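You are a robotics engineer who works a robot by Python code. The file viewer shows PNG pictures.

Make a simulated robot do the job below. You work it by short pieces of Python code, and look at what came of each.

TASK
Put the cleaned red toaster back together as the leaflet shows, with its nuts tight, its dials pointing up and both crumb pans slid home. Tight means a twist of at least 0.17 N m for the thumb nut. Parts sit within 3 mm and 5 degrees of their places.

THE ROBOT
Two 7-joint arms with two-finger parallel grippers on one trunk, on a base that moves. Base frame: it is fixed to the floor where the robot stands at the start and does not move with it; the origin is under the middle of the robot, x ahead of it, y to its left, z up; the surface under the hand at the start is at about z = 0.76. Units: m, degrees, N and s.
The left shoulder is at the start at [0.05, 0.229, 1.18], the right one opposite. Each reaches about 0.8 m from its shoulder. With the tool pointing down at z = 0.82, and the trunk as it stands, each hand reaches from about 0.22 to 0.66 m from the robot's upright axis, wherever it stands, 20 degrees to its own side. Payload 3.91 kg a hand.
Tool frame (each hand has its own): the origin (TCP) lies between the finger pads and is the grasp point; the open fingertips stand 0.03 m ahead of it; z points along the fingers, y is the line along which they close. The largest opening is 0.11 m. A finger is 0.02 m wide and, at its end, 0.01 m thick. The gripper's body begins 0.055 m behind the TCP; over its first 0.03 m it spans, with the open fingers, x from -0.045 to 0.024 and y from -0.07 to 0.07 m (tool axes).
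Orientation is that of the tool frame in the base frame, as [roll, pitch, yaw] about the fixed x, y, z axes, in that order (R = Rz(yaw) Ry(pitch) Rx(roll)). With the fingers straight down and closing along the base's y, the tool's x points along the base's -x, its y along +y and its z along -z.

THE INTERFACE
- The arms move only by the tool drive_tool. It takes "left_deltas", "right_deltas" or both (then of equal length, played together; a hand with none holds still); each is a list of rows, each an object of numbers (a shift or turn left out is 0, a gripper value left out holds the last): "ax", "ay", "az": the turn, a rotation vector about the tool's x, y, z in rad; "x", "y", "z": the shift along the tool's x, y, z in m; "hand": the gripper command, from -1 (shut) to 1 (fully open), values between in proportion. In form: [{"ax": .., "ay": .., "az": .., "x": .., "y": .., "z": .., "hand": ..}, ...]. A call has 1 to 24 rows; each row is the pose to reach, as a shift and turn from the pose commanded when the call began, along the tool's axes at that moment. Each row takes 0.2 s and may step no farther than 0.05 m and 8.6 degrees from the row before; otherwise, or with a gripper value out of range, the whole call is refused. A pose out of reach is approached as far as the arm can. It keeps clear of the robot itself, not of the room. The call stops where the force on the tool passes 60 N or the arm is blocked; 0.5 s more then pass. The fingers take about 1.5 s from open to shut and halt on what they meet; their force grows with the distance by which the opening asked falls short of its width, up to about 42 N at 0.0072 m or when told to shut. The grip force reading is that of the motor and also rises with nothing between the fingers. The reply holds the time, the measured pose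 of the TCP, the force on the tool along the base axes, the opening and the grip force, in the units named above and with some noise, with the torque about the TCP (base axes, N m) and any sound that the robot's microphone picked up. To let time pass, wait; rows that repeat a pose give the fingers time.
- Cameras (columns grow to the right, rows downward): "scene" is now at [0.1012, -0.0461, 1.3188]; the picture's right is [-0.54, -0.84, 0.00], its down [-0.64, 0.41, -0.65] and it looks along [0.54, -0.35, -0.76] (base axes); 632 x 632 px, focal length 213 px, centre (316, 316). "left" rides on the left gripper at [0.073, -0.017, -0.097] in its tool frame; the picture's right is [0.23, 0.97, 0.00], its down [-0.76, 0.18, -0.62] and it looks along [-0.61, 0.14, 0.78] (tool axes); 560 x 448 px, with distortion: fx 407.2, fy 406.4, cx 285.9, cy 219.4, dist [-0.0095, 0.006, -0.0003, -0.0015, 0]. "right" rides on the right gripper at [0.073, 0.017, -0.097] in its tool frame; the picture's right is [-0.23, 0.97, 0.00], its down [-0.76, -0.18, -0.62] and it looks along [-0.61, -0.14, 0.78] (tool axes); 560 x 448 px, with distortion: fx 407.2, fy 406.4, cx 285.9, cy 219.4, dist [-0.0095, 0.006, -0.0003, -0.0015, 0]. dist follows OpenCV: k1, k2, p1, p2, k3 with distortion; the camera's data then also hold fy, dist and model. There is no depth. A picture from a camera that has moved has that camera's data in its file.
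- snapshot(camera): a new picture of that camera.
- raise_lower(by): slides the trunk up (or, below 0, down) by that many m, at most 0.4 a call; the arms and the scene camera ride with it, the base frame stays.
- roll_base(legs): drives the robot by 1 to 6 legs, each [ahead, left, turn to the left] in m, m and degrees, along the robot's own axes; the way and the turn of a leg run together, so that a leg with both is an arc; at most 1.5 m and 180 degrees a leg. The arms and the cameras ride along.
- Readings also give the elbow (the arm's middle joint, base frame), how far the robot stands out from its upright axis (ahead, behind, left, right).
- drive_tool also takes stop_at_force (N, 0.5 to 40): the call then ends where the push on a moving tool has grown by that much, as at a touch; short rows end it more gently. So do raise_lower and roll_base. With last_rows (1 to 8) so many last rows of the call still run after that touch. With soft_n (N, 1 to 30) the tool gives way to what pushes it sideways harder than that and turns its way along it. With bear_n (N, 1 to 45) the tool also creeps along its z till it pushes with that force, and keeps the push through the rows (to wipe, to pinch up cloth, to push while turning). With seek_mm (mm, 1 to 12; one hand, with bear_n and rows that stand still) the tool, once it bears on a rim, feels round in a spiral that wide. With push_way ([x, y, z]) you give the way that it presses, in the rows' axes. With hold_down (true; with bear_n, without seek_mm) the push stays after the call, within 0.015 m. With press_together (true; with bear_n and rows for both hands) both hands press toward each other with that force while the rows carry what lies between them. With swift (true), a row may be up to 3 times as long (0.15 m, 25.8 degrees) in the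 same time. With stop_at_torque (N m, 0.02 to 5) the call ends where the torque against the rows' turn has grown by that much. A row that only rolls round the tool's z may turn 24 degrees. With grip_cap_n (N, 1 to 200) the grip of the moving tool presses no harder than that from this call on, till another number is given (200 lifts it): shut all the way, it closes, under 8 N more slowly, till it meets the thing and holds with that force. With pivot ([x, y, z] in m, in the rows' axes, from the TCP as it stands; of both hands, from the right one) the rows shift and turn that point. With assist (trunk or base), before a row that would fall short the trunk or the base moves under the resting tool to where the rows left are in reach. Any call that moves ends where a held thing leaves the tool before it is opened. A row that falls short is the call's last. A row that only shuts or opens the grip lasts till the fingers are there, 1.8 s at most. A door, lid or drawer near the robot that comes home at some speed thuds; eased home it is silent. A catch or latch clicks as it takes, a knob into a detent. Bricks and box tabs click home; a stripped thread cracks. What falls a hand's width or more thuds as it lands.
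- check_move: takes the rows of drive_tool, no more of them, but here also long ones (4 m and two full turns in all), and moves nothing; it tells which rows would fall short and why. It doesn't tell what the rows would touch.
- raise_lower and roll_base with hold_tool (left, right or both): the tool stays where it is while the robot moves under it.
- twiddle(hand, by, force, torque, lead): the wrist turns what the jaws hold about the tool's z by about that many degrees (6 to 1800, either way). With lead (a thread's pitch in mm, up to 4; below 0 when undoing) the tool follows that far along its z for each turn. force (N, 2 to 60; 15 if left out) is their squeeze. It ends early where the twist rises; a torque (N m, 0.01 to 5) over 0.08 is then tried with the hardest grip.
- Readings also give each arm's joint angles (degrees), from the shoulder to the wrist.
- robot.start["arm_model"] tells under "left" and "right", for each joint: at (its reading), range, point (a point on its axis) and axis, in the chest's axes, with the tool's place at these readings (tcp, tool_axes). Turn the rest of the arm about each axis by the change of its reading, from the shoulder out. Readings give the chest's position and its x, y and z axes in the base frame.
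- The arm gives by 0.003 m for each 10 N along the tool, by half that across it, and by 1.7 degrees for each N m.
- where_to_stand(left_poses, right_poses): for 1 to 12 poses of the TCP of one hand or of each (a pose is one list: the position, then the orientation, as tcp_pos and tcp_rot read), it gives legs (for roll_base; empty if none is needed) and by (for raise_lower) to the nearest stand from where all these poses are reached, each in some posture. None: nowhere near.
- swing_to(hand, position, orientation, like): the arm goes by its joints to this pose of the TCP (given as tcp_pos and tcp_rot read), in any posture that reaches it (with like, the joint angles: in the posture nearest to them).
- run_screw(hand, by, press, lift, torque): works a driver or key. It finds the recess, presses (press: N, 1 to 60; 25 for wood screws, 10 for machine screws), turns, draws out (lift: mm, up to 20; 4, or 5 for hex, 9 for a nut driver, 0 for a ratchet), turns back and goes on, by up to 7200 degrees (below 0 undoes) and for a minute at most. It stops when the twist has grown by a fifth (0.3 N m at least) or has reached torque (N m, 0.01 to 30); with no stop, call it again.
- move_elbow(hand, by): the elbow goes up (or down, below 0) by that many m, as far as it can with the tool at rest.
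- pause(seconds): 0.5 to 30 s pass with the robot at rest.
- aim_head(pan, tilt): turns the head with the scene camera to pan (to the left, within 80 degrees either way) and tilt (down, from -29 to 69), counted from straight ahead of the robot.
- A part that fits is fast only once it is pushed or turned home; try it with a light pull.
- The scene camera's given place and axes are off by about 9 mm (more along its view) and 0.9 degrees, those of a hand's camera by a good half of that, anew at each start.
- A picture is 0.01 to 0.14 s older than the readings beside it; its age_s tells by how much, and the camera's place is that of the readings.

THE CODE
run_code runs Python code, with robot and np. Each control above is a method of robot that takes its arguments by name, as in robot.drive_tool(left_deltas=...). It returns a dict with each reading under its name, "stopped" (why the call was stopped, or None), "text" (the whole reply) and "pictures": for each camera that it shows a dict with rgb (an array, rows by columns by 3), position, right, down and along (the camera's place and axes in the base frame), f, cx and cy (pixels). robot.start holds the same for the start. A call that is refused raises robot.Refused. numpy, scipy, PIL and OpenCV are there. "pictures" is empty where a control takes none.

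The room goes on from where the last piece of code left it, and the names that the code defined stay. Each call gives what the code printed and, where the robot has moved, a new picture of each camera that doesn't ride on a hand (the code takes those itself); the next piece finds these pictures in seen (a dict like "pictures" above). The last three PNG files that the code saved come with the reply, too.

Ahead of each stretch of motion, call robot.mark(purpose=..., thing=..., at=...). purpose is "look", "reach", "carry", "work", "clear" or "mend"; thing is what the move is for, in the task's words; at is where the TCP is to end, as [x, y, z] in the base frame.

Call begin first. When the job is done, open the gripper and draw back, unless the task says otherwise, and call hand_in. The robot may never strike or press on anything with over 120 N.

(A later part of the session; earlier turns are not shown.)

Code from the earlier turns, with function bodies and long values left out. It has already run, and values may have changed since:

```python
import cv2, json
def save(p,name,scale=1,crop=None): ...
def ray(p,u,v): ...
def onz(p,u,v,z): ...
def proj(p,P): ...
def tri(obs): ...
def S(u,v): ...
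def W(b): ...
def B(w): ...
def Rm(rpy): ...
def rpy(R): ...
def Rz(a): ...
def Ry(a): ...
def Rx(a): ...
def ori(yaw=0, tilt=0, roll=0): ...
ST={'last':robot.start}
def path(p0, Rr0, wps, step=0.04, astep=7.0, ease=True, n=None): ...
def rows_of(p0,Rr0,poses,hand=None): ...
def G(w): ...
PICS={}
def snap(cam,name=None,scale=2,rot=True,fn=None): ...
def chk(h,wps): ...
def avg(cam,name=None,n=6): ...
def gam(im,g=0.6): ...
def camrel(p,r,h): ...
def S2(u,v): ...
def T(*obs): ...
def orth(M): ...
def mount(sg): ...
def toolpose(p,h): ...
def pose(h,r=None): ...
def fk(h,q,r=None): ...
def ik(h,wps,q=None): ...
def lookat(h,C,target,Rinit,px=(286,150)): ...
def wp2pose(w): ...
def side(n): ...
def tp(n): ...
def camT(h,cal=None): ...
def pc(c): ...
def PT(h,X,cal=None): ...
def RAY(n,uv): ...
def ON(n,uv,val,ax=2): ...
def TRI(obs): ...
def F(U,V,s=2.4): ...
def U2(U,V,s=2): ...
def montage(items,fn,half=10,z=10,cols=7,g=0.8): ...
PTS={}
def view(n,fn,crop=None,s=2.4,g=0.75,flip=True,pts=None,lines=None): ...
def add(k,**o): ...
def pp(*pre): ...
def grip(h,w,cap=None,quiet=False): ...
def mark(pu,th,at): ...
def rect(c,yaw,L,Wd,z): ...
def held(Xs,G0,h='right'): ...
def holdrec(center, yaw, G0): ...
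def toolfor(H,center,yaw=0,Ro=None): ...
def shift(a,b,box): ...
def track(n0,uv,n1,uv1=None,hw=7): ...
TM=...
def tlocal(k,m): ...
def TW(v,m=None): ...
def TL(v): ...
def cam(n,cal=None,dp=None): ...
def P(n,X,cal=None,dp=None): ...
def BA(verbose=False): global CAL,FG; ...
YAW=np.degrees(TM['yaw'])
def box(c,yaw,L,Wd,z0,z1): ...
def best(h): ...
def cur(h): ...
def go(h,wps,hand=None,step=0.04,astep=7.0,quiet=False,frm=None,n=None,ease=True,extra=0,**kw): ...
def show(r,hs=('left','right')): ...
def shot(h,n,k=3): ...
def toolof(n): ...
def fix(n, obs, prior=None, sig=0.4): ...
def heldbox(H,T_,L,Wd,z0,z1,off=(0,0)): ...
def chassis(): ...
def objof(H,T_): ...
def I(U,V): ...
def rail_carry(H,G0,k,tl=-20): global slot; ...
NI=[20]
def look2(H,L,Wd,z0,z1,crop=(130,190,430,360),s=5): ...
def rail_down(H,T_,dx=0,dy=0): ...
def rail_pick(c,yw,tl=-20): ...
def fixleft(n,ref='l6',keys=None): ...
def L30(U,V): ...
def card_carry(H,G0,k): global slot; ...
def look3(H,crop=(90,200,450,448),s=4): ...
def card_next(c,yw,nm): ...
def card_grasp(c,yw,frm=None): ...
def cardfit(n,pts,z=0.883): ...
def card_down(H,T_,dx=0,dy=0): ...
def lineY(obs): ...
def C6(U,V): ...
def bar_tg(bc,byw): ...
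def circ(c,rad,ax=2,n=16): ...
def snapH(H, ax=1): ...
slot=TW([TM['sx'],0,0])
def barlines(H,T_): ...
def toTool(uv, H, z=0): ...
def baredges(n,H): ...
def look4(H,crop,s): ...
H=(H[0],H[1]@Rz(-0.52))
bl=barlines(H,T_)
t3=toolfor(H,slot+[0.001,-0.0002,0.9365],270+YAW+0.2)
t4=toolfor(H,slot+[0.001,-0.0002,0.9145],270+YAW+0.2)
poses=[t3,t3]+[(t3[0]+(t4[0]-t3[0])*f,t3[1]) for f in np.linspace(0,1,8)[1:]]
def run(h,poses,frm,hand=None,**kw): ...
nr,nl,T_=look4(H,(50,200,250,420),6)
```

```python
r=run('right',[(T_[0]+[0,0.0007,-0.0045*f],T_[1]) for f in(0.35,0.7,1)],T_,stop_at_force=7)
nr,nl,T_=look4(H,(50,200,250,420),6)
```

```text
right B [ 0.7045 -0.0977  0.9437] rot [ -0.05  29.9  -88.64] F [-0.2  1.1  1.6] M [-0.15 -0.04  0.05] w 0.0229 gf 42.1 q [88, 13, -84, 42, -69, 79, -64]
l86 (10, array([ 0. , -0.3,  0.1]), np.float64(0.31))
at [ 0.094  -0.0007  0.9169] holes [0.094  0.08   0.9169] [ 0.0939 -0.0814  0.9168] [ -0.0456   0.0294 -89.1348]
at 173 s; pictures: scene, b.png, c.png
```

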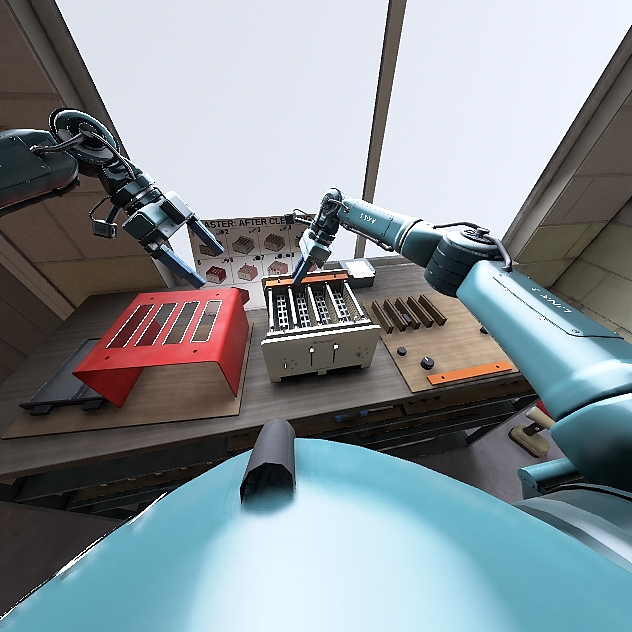

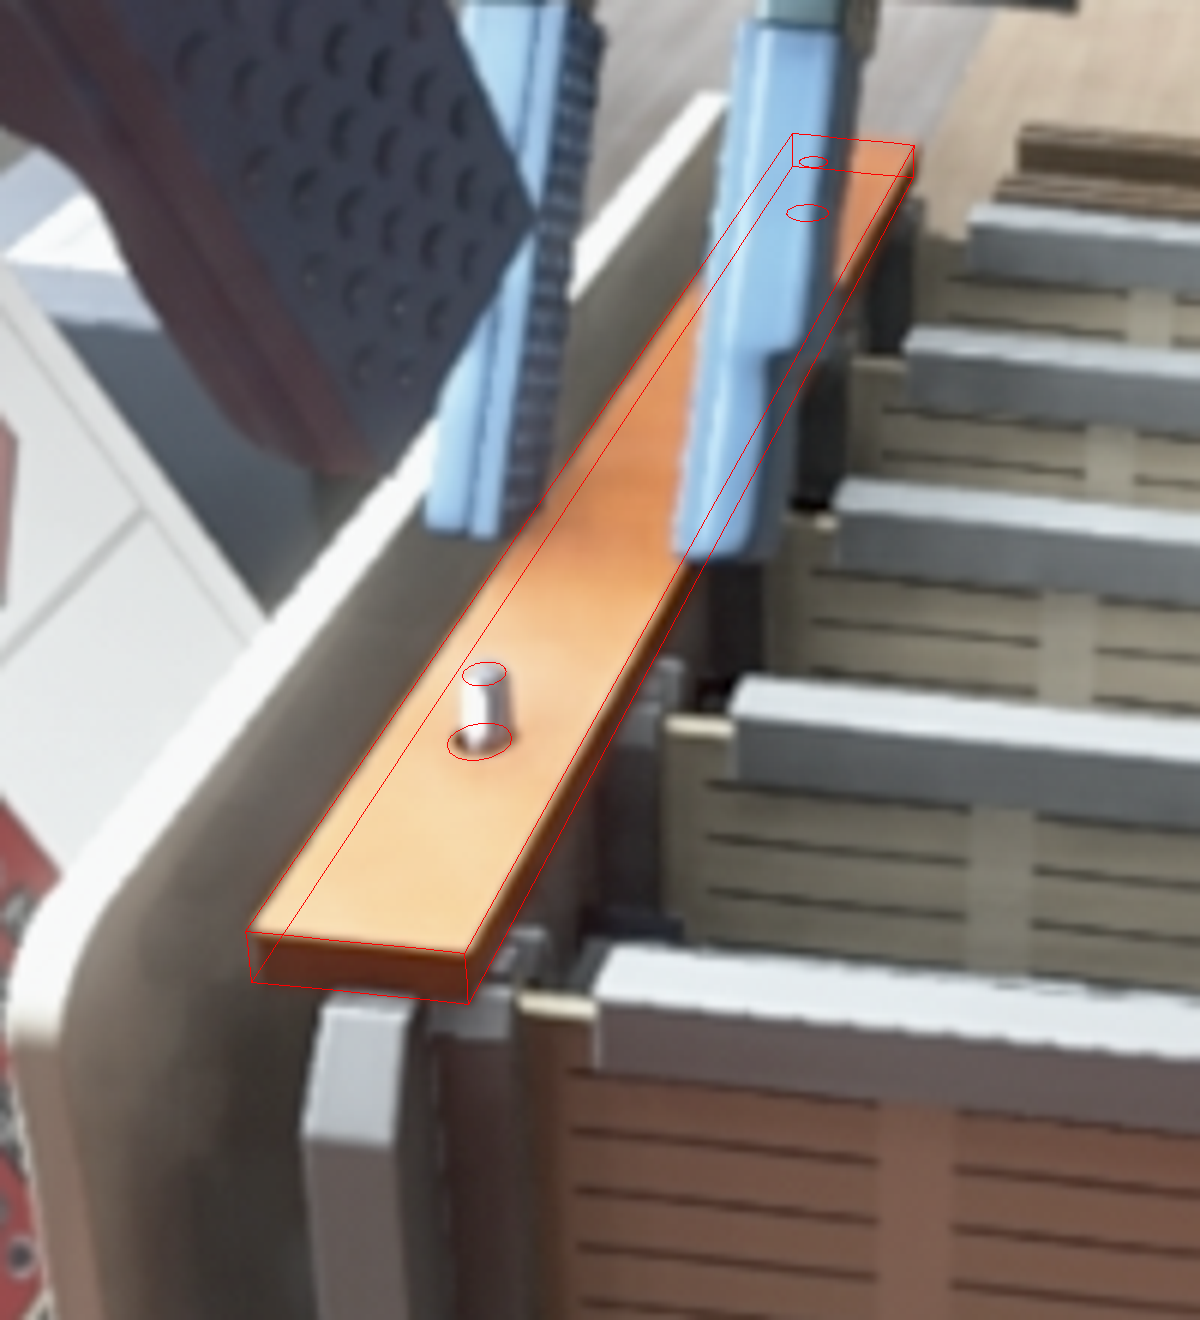

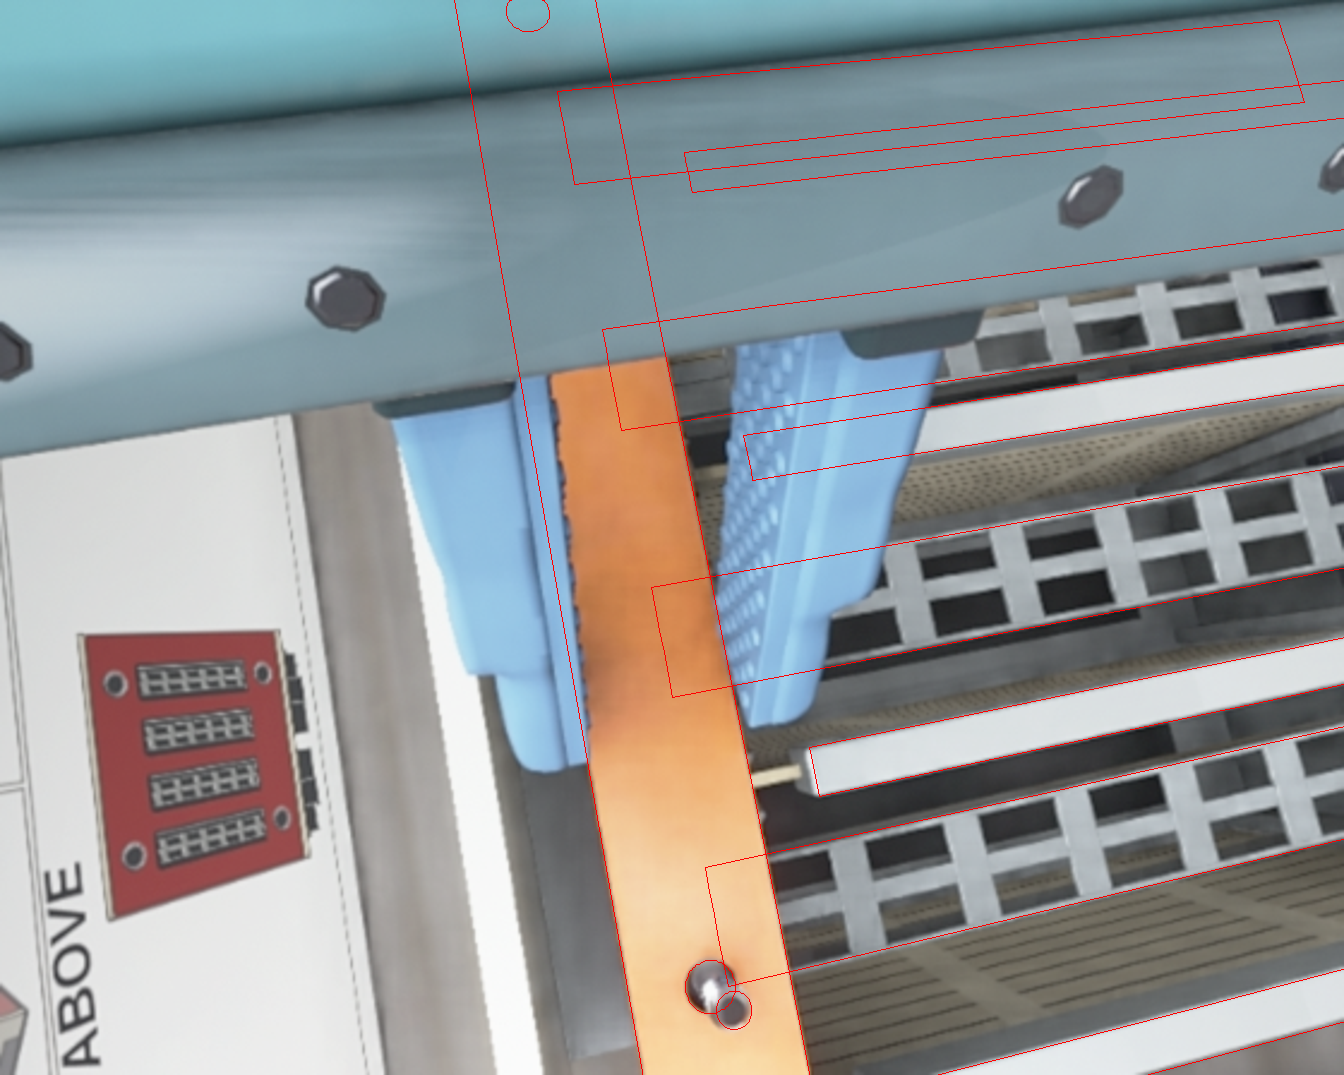

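```python
p0,Rr=cur('right')
mark('clear','clamp bar',p0+[0,0,0.04]); grip('right',0.0285)
r=go('right',[(p0+[-0.001,0,0.04],Rr)],n=2,quiet=True)
shot('left','l87'); print(fixleft('l87'))
BK=box(TW([TM['sx'],0,0]),90+YAW,0.234,0.024,0.9095,0.9165)
view('l87','b.png',(50,200,250,420),6,lines=BK)
bc=(PTS['h1a']+PTS['h1b'])[:2]/2; dv=PTS['h1a']-PTS['h1b']; byw=np.degrees(np.arctan2(dv[1],dv[0])); print(bc,byw)
```

```text
right B [ 0.7052 -0.0982  0.9422] rot [ -0.51  29.9  -89.06] F [-0.1  0.1  0. ] M [0.02 0.01 0.  ] w 0.0284 gf 0.0 q [88, 13, -83, 42, -69, 80, -64]
(10, array([-0.1, -0.7, -0.1]), np.float64(0.41))
[ 0.4227 -0.5022] 91.68490707928052
at 175 s; pictures: scene, b.png
```

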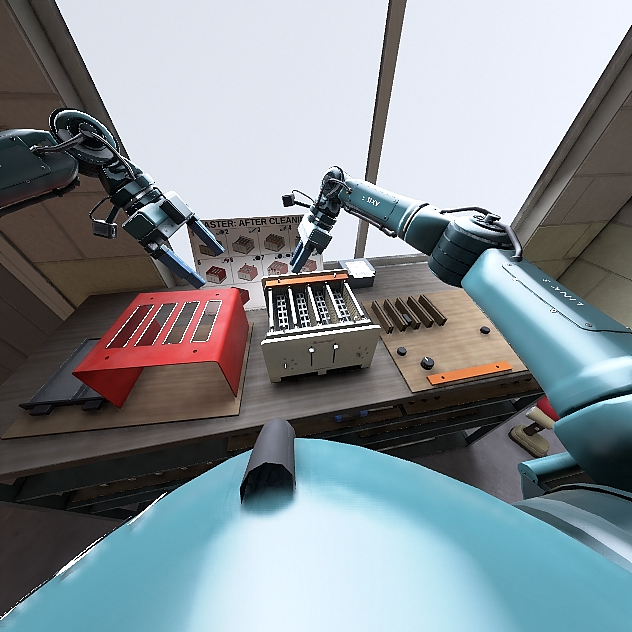

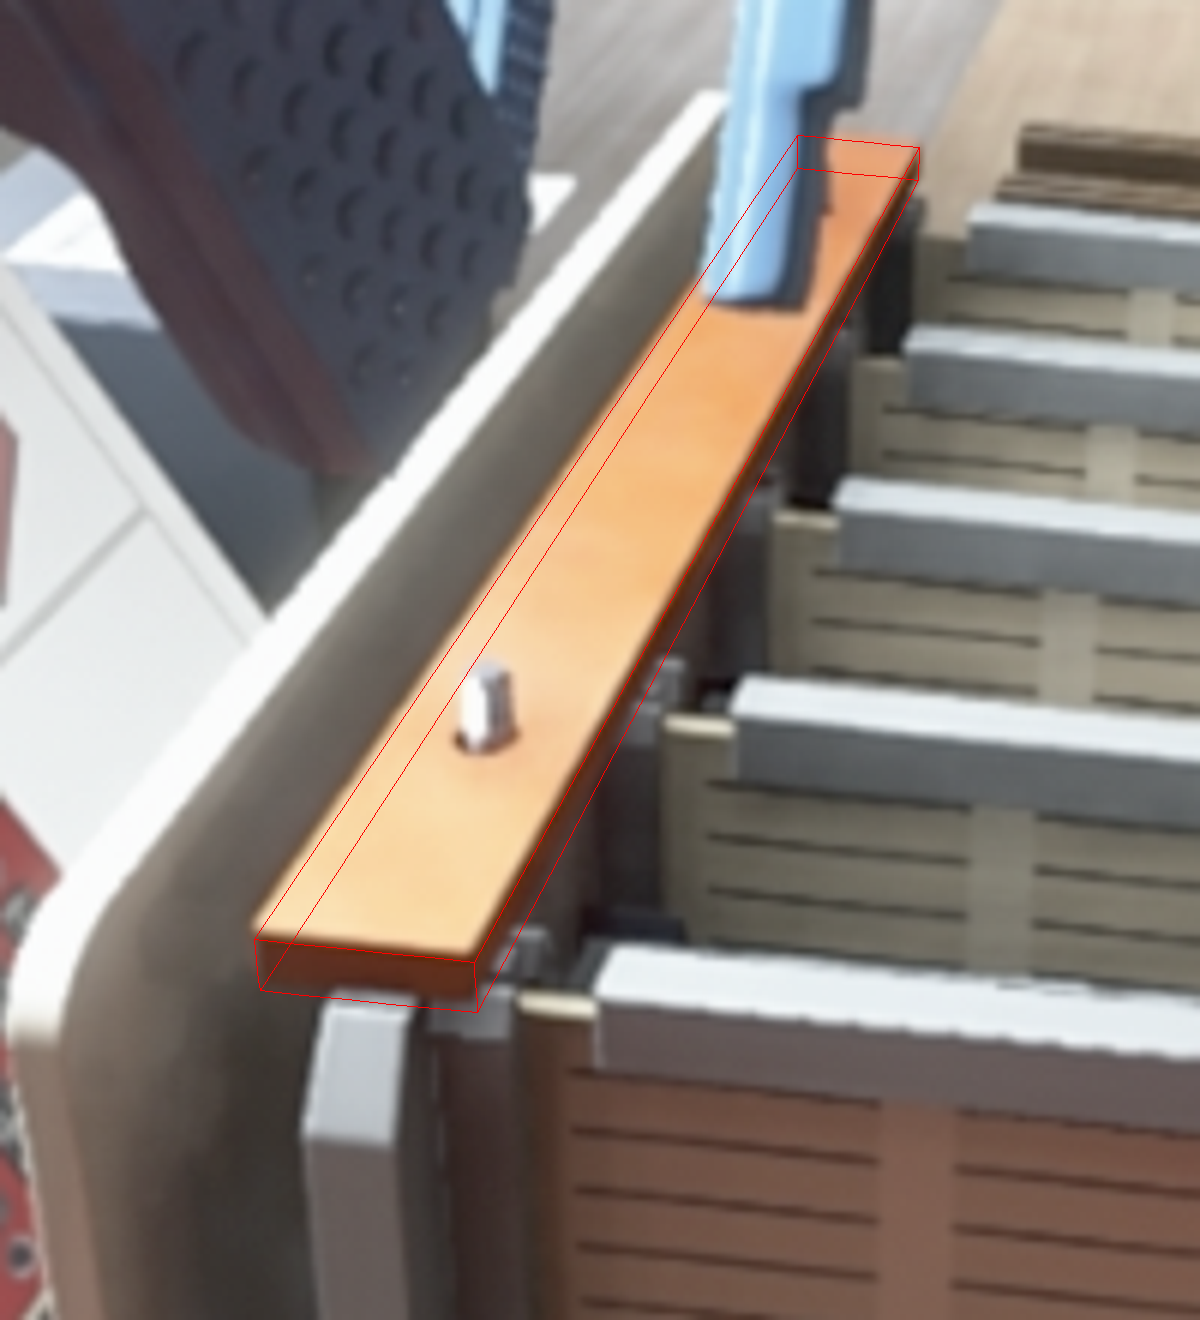

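```python
tg,Rg=bar_tg(bc,byw)
mark('reach','clamp bar',tg)
wp=[([0.62,-0.25,1.0],ori(271,-30)),(tg+[0.03,0.05,0.15],Rg),(tg+[0,0,0.06],Rg),(tg+[0,0,0.02],Rg)]
print(ik('right',wp))
r=go('right',wp,hand=G(0.038),step=0.046,astep=7.8)
shot('right','r88'); shot('left','l88'); print(fixleft('l88'))
view('r88','a.png',lines=[rect(bc,byw,0.234,0.024,0.7765),circ(PTS['h1a'],0.0035)])
view('l88','b.png',(50,200,250,420),6,lines=BK[:2]+[circ(TW([TM['sx'],b*TM['sy'],TM['zs']]),0.0025) for b in(1,-1)])
```

```text
[ 72.  91. -93.  95. -60.  70. -98.]
right B [ 0.4222 -0.4839  0.8221] rot [  0.09  29.85 -88.06] F [ 1.  -0.3  0. ] M [-0.   -0.02 -0.02] w 0.0379 gf 0.0 q [67, 90, -88, 94, -60, 70, -99]
(8, array([-0.1, -0.4,  0.1]), np.float64(0.44))
at 178 s; pictures: scene, a.png, b.png
```

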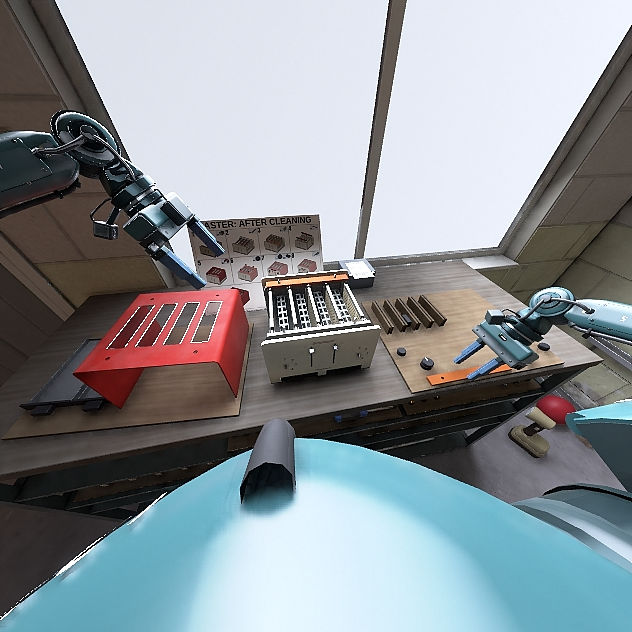

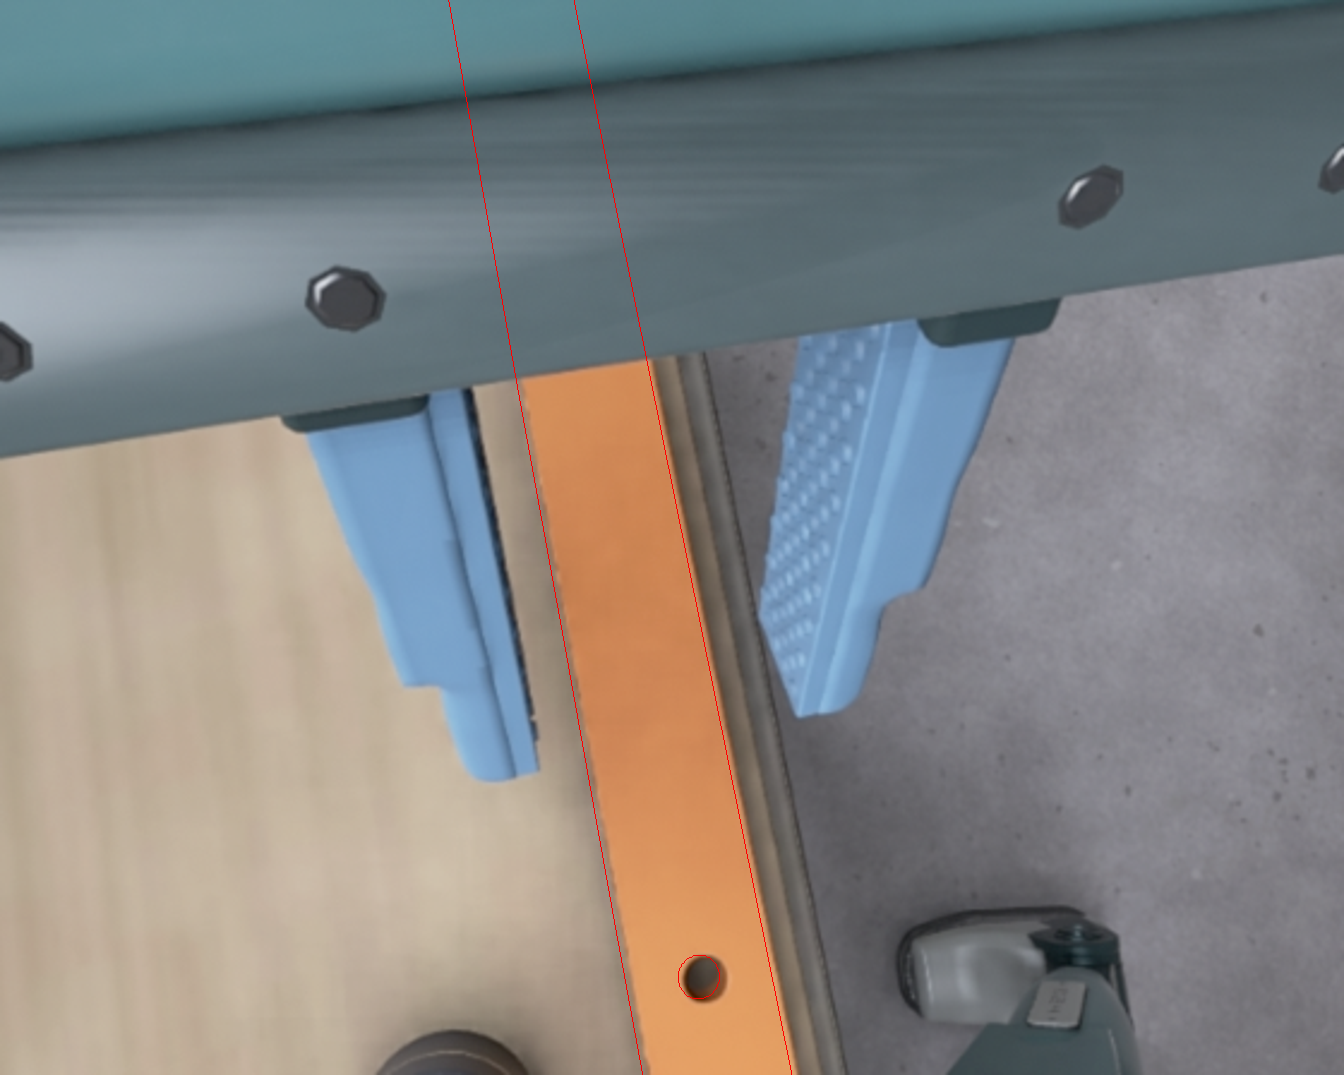

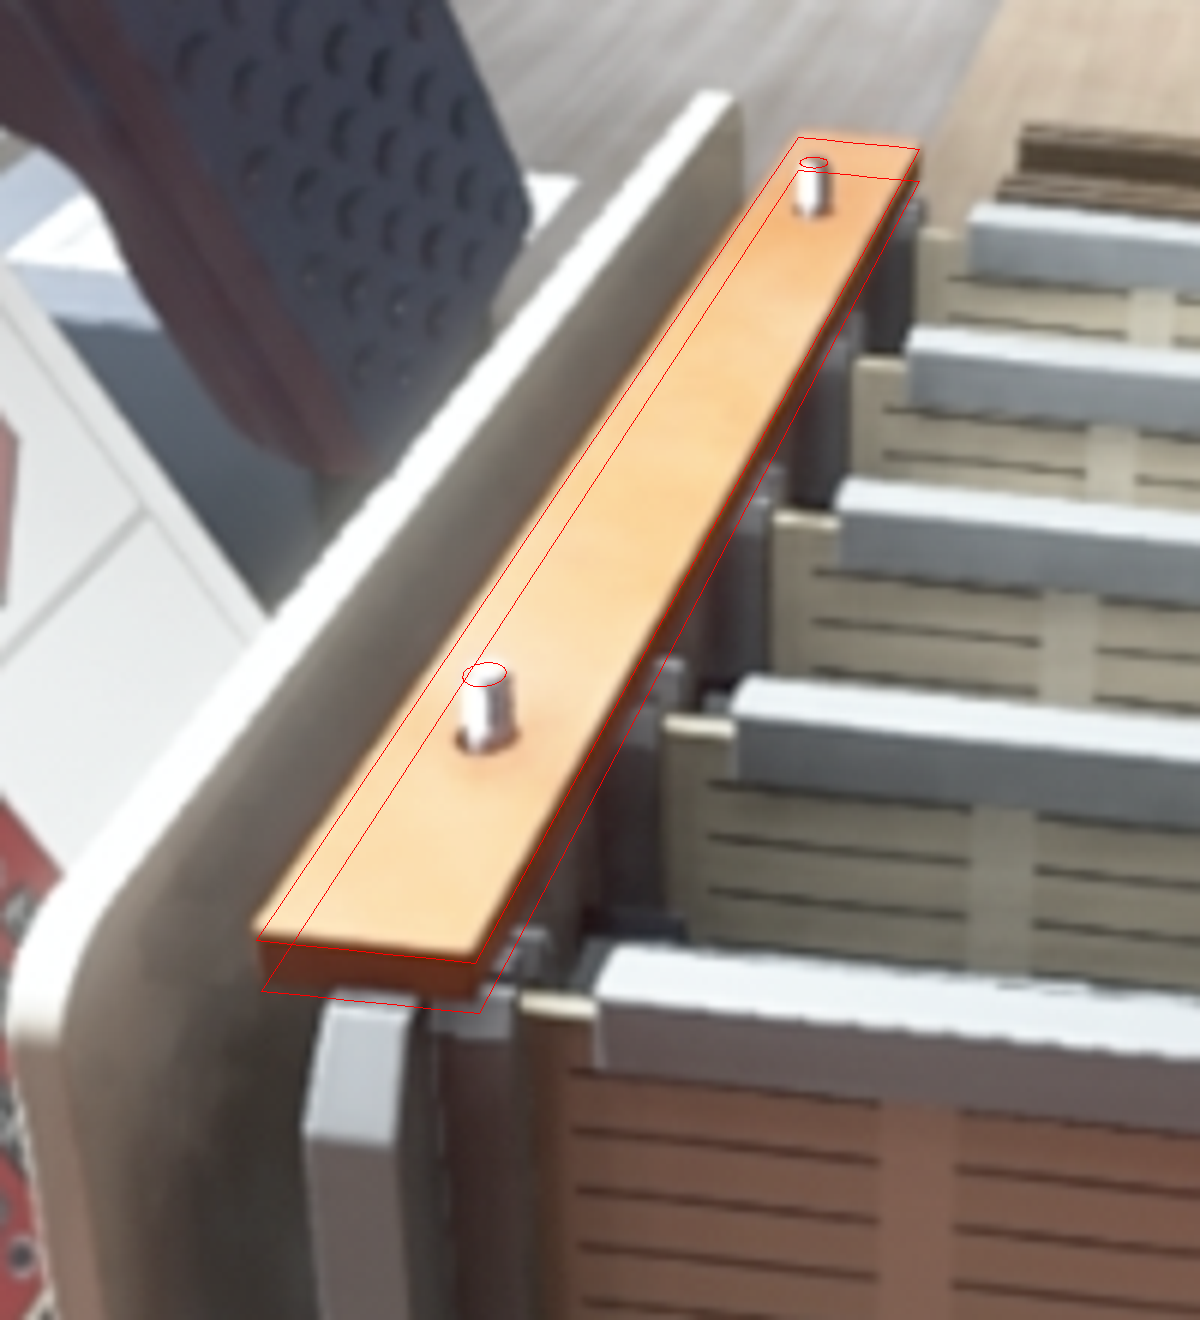

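```python
bc=bc+[-0.001,0.0003]; tg,Rg=bar_tg(bc,byw)
r=go('right',[(tg,Rg)],step=0.007,stop_at_force=3)
grip('right',0,cap=200)
G0=cur('right')
H=snapH(holdrec([bc[0],bc[1],0.777],byw+180,G0))
slot=TW([-TM['sx'],0,0])
hv=toolfor(H,slot+[0,0,0.943],270+YAW)
mark('carry','clamp bar',toolfor(H,slot+[0,0,0.917],270+YAW)[0])
r=go('right',[(G0[0]+[0,0,0.05],G0[1]),(G0[0]+[0.03,0.04,0.15],G0[1]),(G0[0]+[0.06,0.12,0.2],hv[1]),(hv[0]+[-0.005,-0.04,0.03],hv[1]),(hv[0]+[0,0,0.012],hv[1]),hv],step=0.042,extra=1)
shot('right','r89'); e=baredges('r89',H); print({k:np.round(v*1e3,2).tolist() for k,v in e.items()})
NI[0]=89
nr,nl,T_=look4(H,(290,200,490,420),6)
```

```text
right B [ 0.4199 -0.4821  0.8024] rot [  0.13  29.79 -88.08] F [ 0.   0.8 -0.1] M [ 0.01 -0.02  0.  ] w 0.0379 gf 0.1 q [65, 90, -90, 94, -60, 67, -100]
right B [ 0.4207 -0.4821  0.8034] rot [  0.2   30.2  -88.41] F [-0.3 -0.7 -0.5] M [0.06 0.01 0.01] w 0.0229 gf 42.3 q [65, 90, -90, 94, -59, 67, -101]
right B [ 0.519  -0.0996  0.9682] rot [ -0.41  30.04 -89.19] F [-0.2  0.3 -0.2] M [0.03 0.03 0.01] w 0.0229 gf 42.1 q [90, 41, -83, 105, -75, 70, -28]
{1: [[-86.0, 11.6], [-82.0, 11.7], [-78.0, 11.9], [-74.0, 12.0], [-70.0, 11.7], [-66.0, 11.9], [-62.0, 11.9], [-58.0, 12.0], [-54.0, 12.1], [-50.0, 12.1], [-46.0, 12.0], [-42.0, 11.9], [-38.0, 11.1], [-34.0, 11.0], [-30.0, 10.8], [-26.0, 10.4], [-22.0, 10.0], [-18.0, 9.9], [-14.0, 9.7], [-10.0, 9.5]], -1: [[-86.0, -12.6], [-82.0, -12.6], [-78.0, -12.5], [-74.0, -12.5], [-70.0, -12.4], [-66.0, -12.4], [-62.0, -12.3], [-58.0, -12.3], [-54.0, -12.2], [-50.0, -12.1], [-46.0, -12.0], [-42.0, -12.4], [-38.0, -12.1], [-34.0, -11.8], [-30.0, -11.6], [-26.0, -11.7], [-22.0, -12.0], [-18.0, -12.5], [-14.0, -11.8], [-10.0, -11.6], [-6.0, -11.6], [-2.0, -11.5]]}
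l90 (1,)
at [-0.0918  0.0021  0.9418] holes [-0.092   0.0828  0.9416] [-0.0917 -0.0786  0.9421] [ -0.3575  -0.1537 -88.9819]
at 183 s; pictures: scene, b.png, c.png
```

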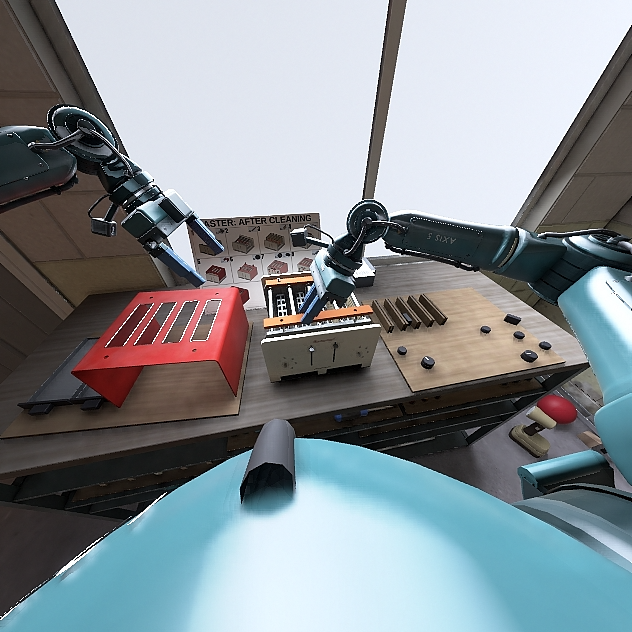

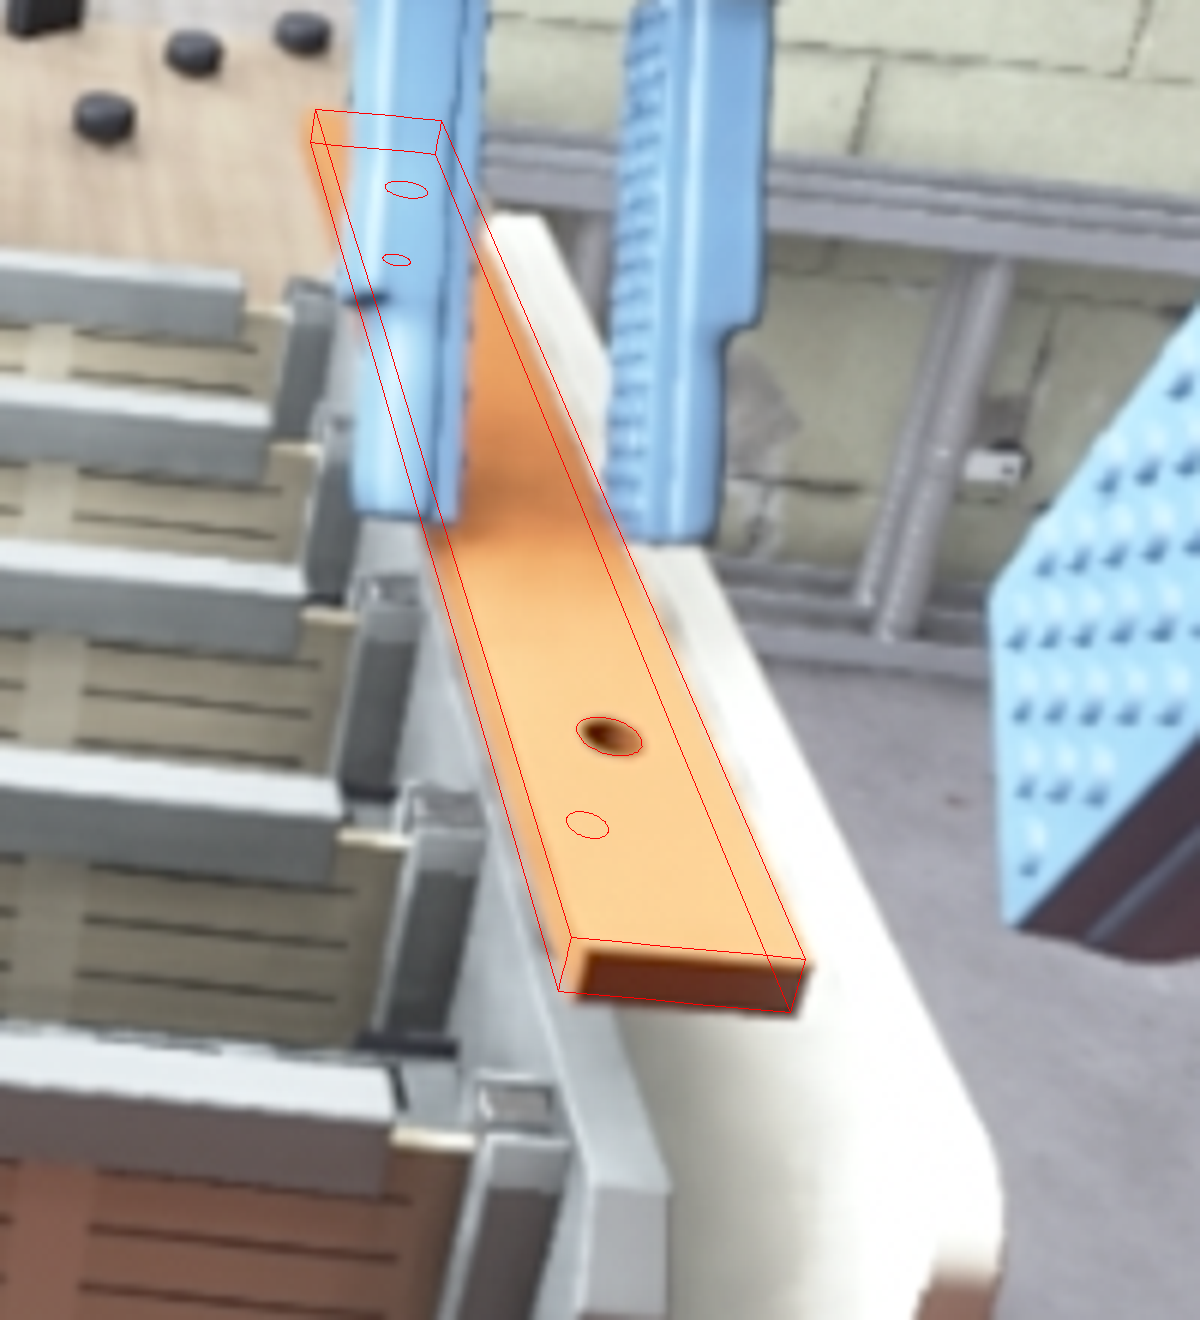

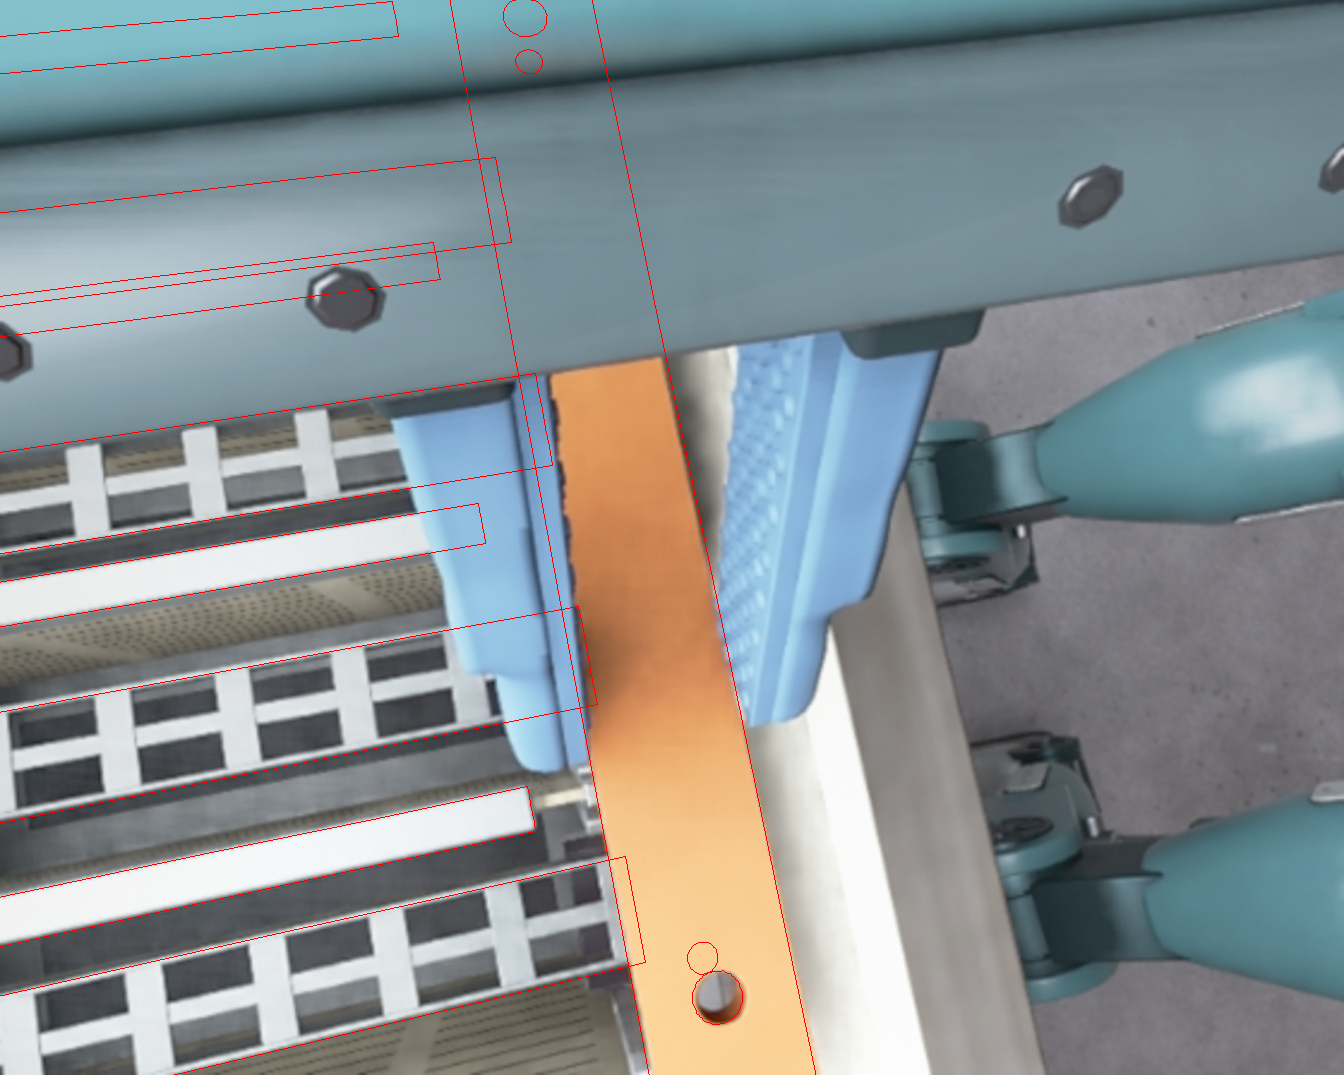

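```python
def follow(n,ref,z=0.9,roi=(100,10,470,230)):
    # pose of picture n from corners tracked out of a nearby, already fixed picture
    g0=cv2.cvtColor(PICS[ref]['rgb'],cv2.COLOR_RGB2GRAY);g1=cv2.cvtColor(PICS[n]['rgb'],cv2.COLOR_RGB2GRAY)
    m=np.zeros_like(g0); m[roi[1]:roi[3],roi[0]:roi[2]]=255
    ob=[]
    for a in cv2.goodFeaturesToTrack(g0,120,0.02,6,mask=m)[:,0]+.5:
        X=ON(ref,a,z); l_=TL(X)
        if abs(l_[0])>0.13 or abs(l_[1])>0.135: continue
        b0=P(n,X)[0]; b=track(ref,a,n,b0)
        p0=cv2.getRectSubPix(g0,(13,13),tuple(map(float,a-.5))).astype(float).ravel();p1=cv2.getRectSubPix(g1,(13,13),tuple(map(float,b-.5))).astype(float).ravel()
        if p1.std()>0 and np.corrcoef(p0,p1)[0,1]>0.97 and np.linalg.norm(b-b0)<6: ob.append((X,b))
    return (len(ob),)+fix(n,ob,sig=0.6)
print(follow('l80','l30'),follow('l88','l80'),follow(nl,'l88'))
fixleft0=fixleft
def fixleft(n): return follow(n,'l88')
H=(H[0]+H[1]@[0,0.00055,0],H[1]@Rz(0.76))
t3=toolfor(H,slot+[0,0.0003,0.938],270+YAW)
r=go('right',[t3],frm=T_,step=0.004,extra=1)
nr,nl,T_=look4(H,(290,200,490,420),6)
bl=barlines(H,T_)
A=view(nr,'a.png',(277,393,322,438),16,1.0,lines=[bl[-1],bl[-1]-[0,0,0.007],circ(TW([-TM['sx'],TM['sy'],TM['zs']]),0.0025)])
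```

```text
(4, array([ 0.2, -0.2, -0.1]), np.float64(0.16)) (57, array([ 0.4,  0.3, -0. ]), np.float64(0.15)) (56, array([ 0.3, -0.1,  0. ]), np.float64(0.11))
right B [ 0.5176 -0.1022  0.965 ] rot [  0.07  30.51 -89.74] F [-0.5 -0.1 -1.4] M [-0.01 -0.   -0.01] w 0.0229 gf 42.0 q [89, 42, -83, 106, -75, 69, -27]
l91 (59, array([-0.3, -0.4,  0. ]), np.float64(0.08))
at [-0.0928 -0.0003  0.9385] holes [-0.0929  0.0804  0.939 ] [-0.0927 -0.081   0.9381] [  0.0603   0.3131 -89.0148]
at 184 s; pictures: scene, b.png, c.png, a.png
```

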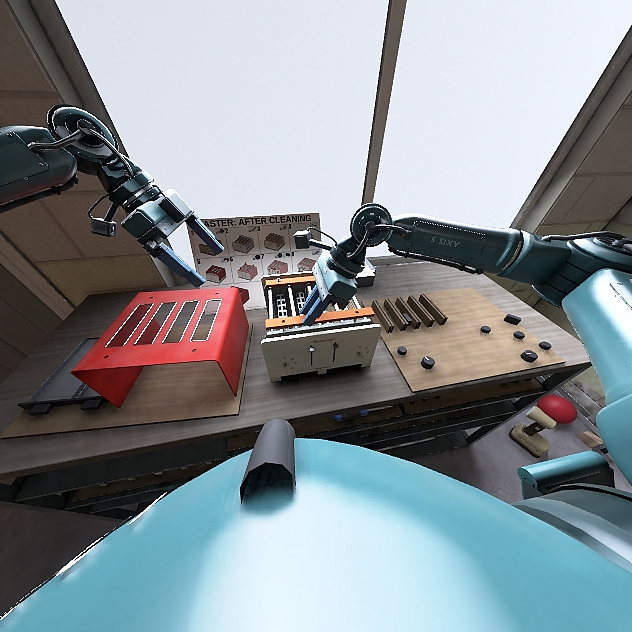

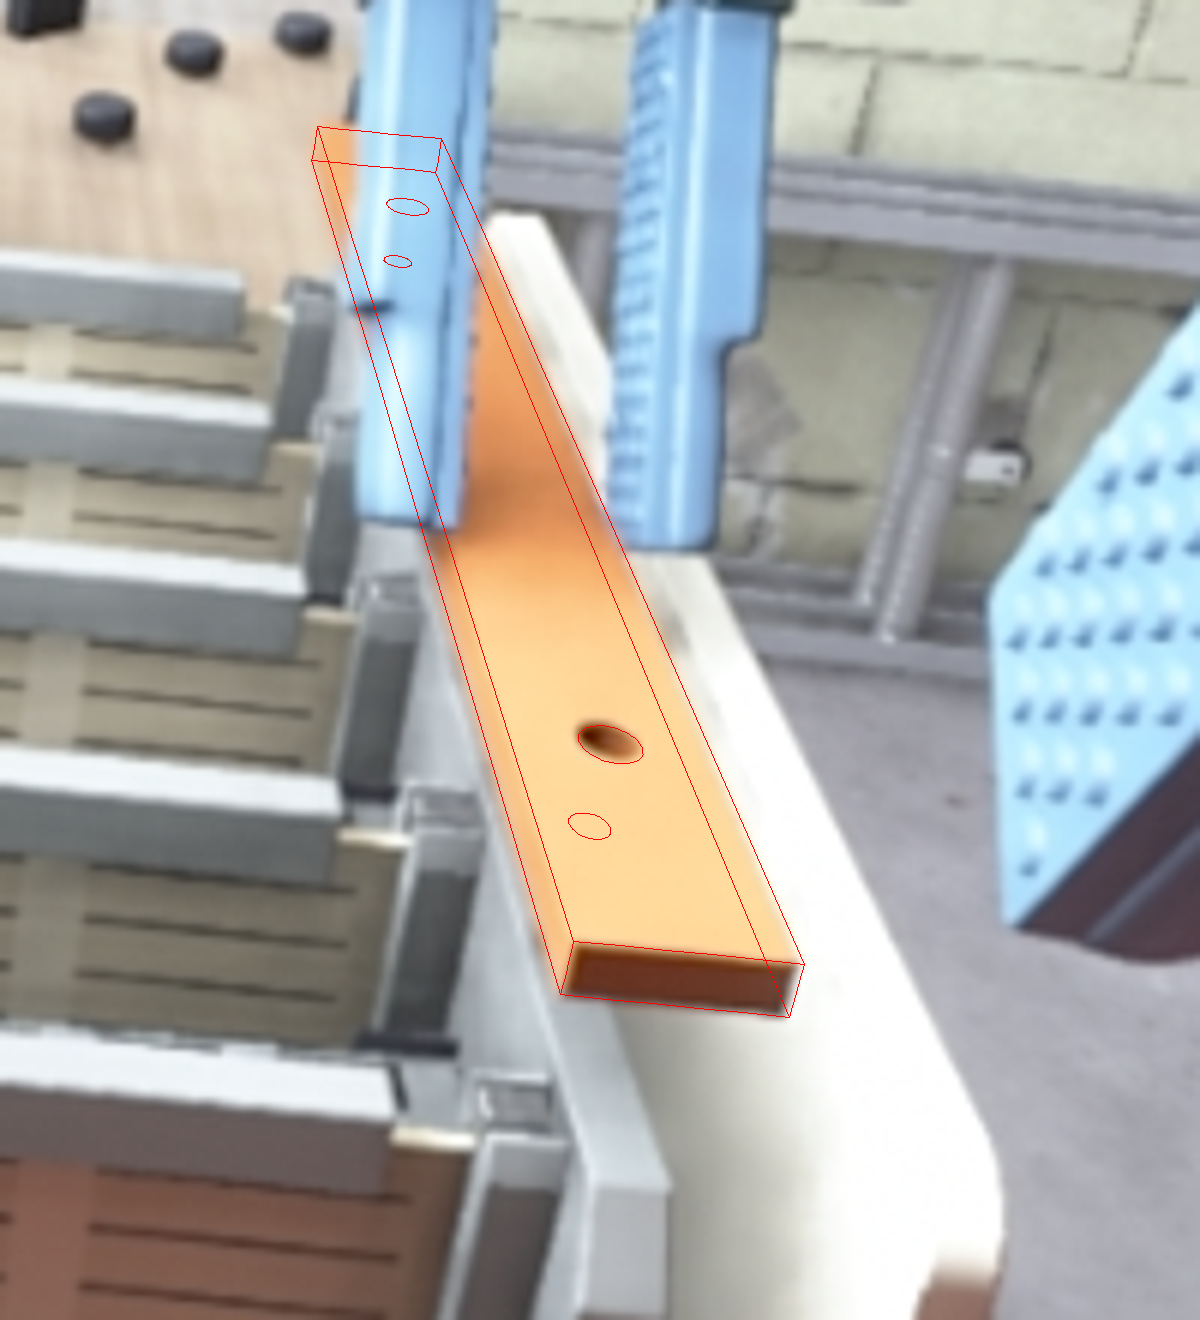

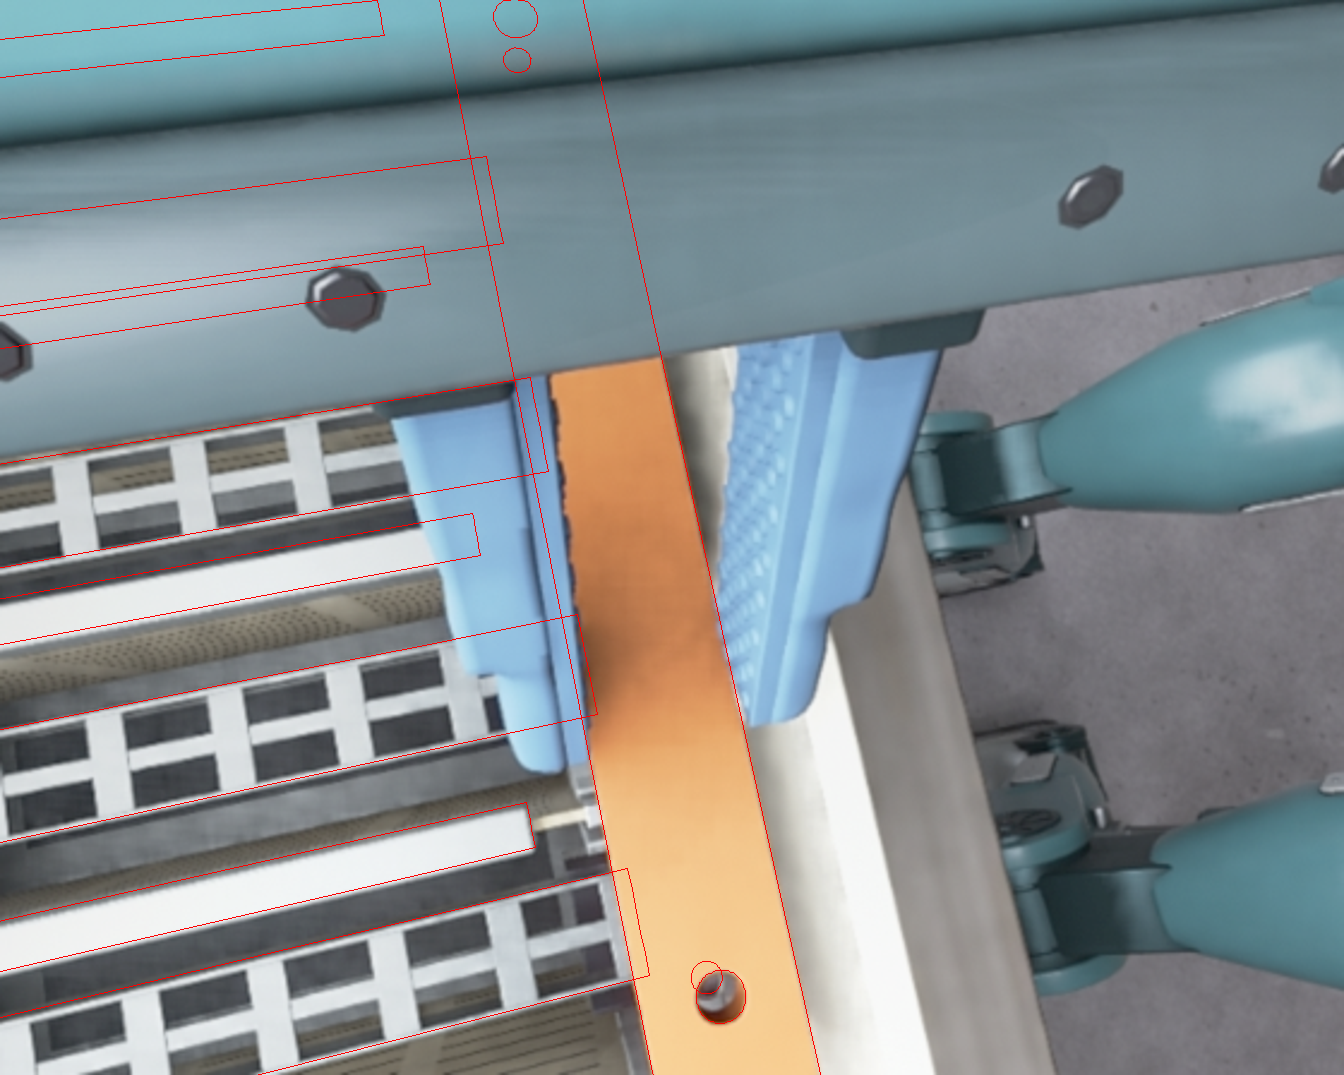

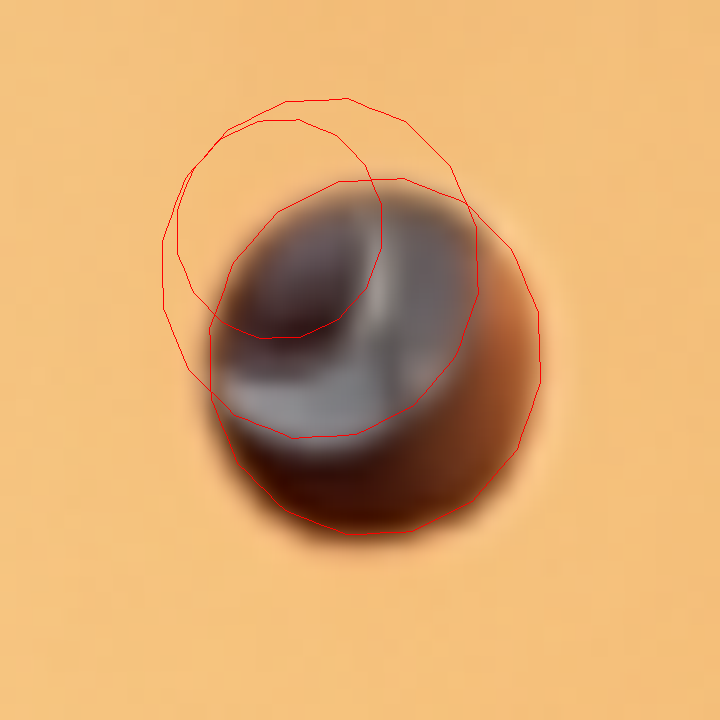

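```python
mark('work','clamp bar',toolfor(H,slot+[0,0,0.917],270+YAW)[0])
t3=toolfor(H,slot+[0.0,0.0007,0.9375],270+YAW); t4=toolfor(H,slot+[0.0,0.0007,0.9155],270+YAW)
poses=[t3]+[(t3[0]+(t4[0]-t3[0])*f,t3[1]) for f in np.linspace(0,1,8)[1:]]
r=run('right',poses,T_,stop_at_force=4.5)
nr,nl,T_=look4(H,(290,200,490,420),6)
```

```text
STOPPED: stopped in row 8 (right hand): the force on the tool changed by as much as was asked; the commanded pose now lies on the row's line, as far along as the tool got
right B [ 0.5178 -0.1011  0.943 ] rot [  0.14  30.28 -89.73] F [ 1.  -1.1  0.1] M [ 0.03 -0.01  0.01] w 0.0228 gf 42.2 q [87, 42, -84, 107, -78, 67, -28]
  > stopped in row 8 (right hand): the force on the tool changed by as much as was asked; the commanded pose now lies on the row's line, as far along as the tool got
l92 (48, array([-0.3, -0.3,  0.3]), np.float64(0.09))
at [-0.0925  0.0007  0.9166] holes [-0.0926  0.0814  0.9167] [-0.0925 -0.08    0.9165] [  0.123    0.0872 -89.0366]
at 186 s; pictures: scene, b.png, c.png
```

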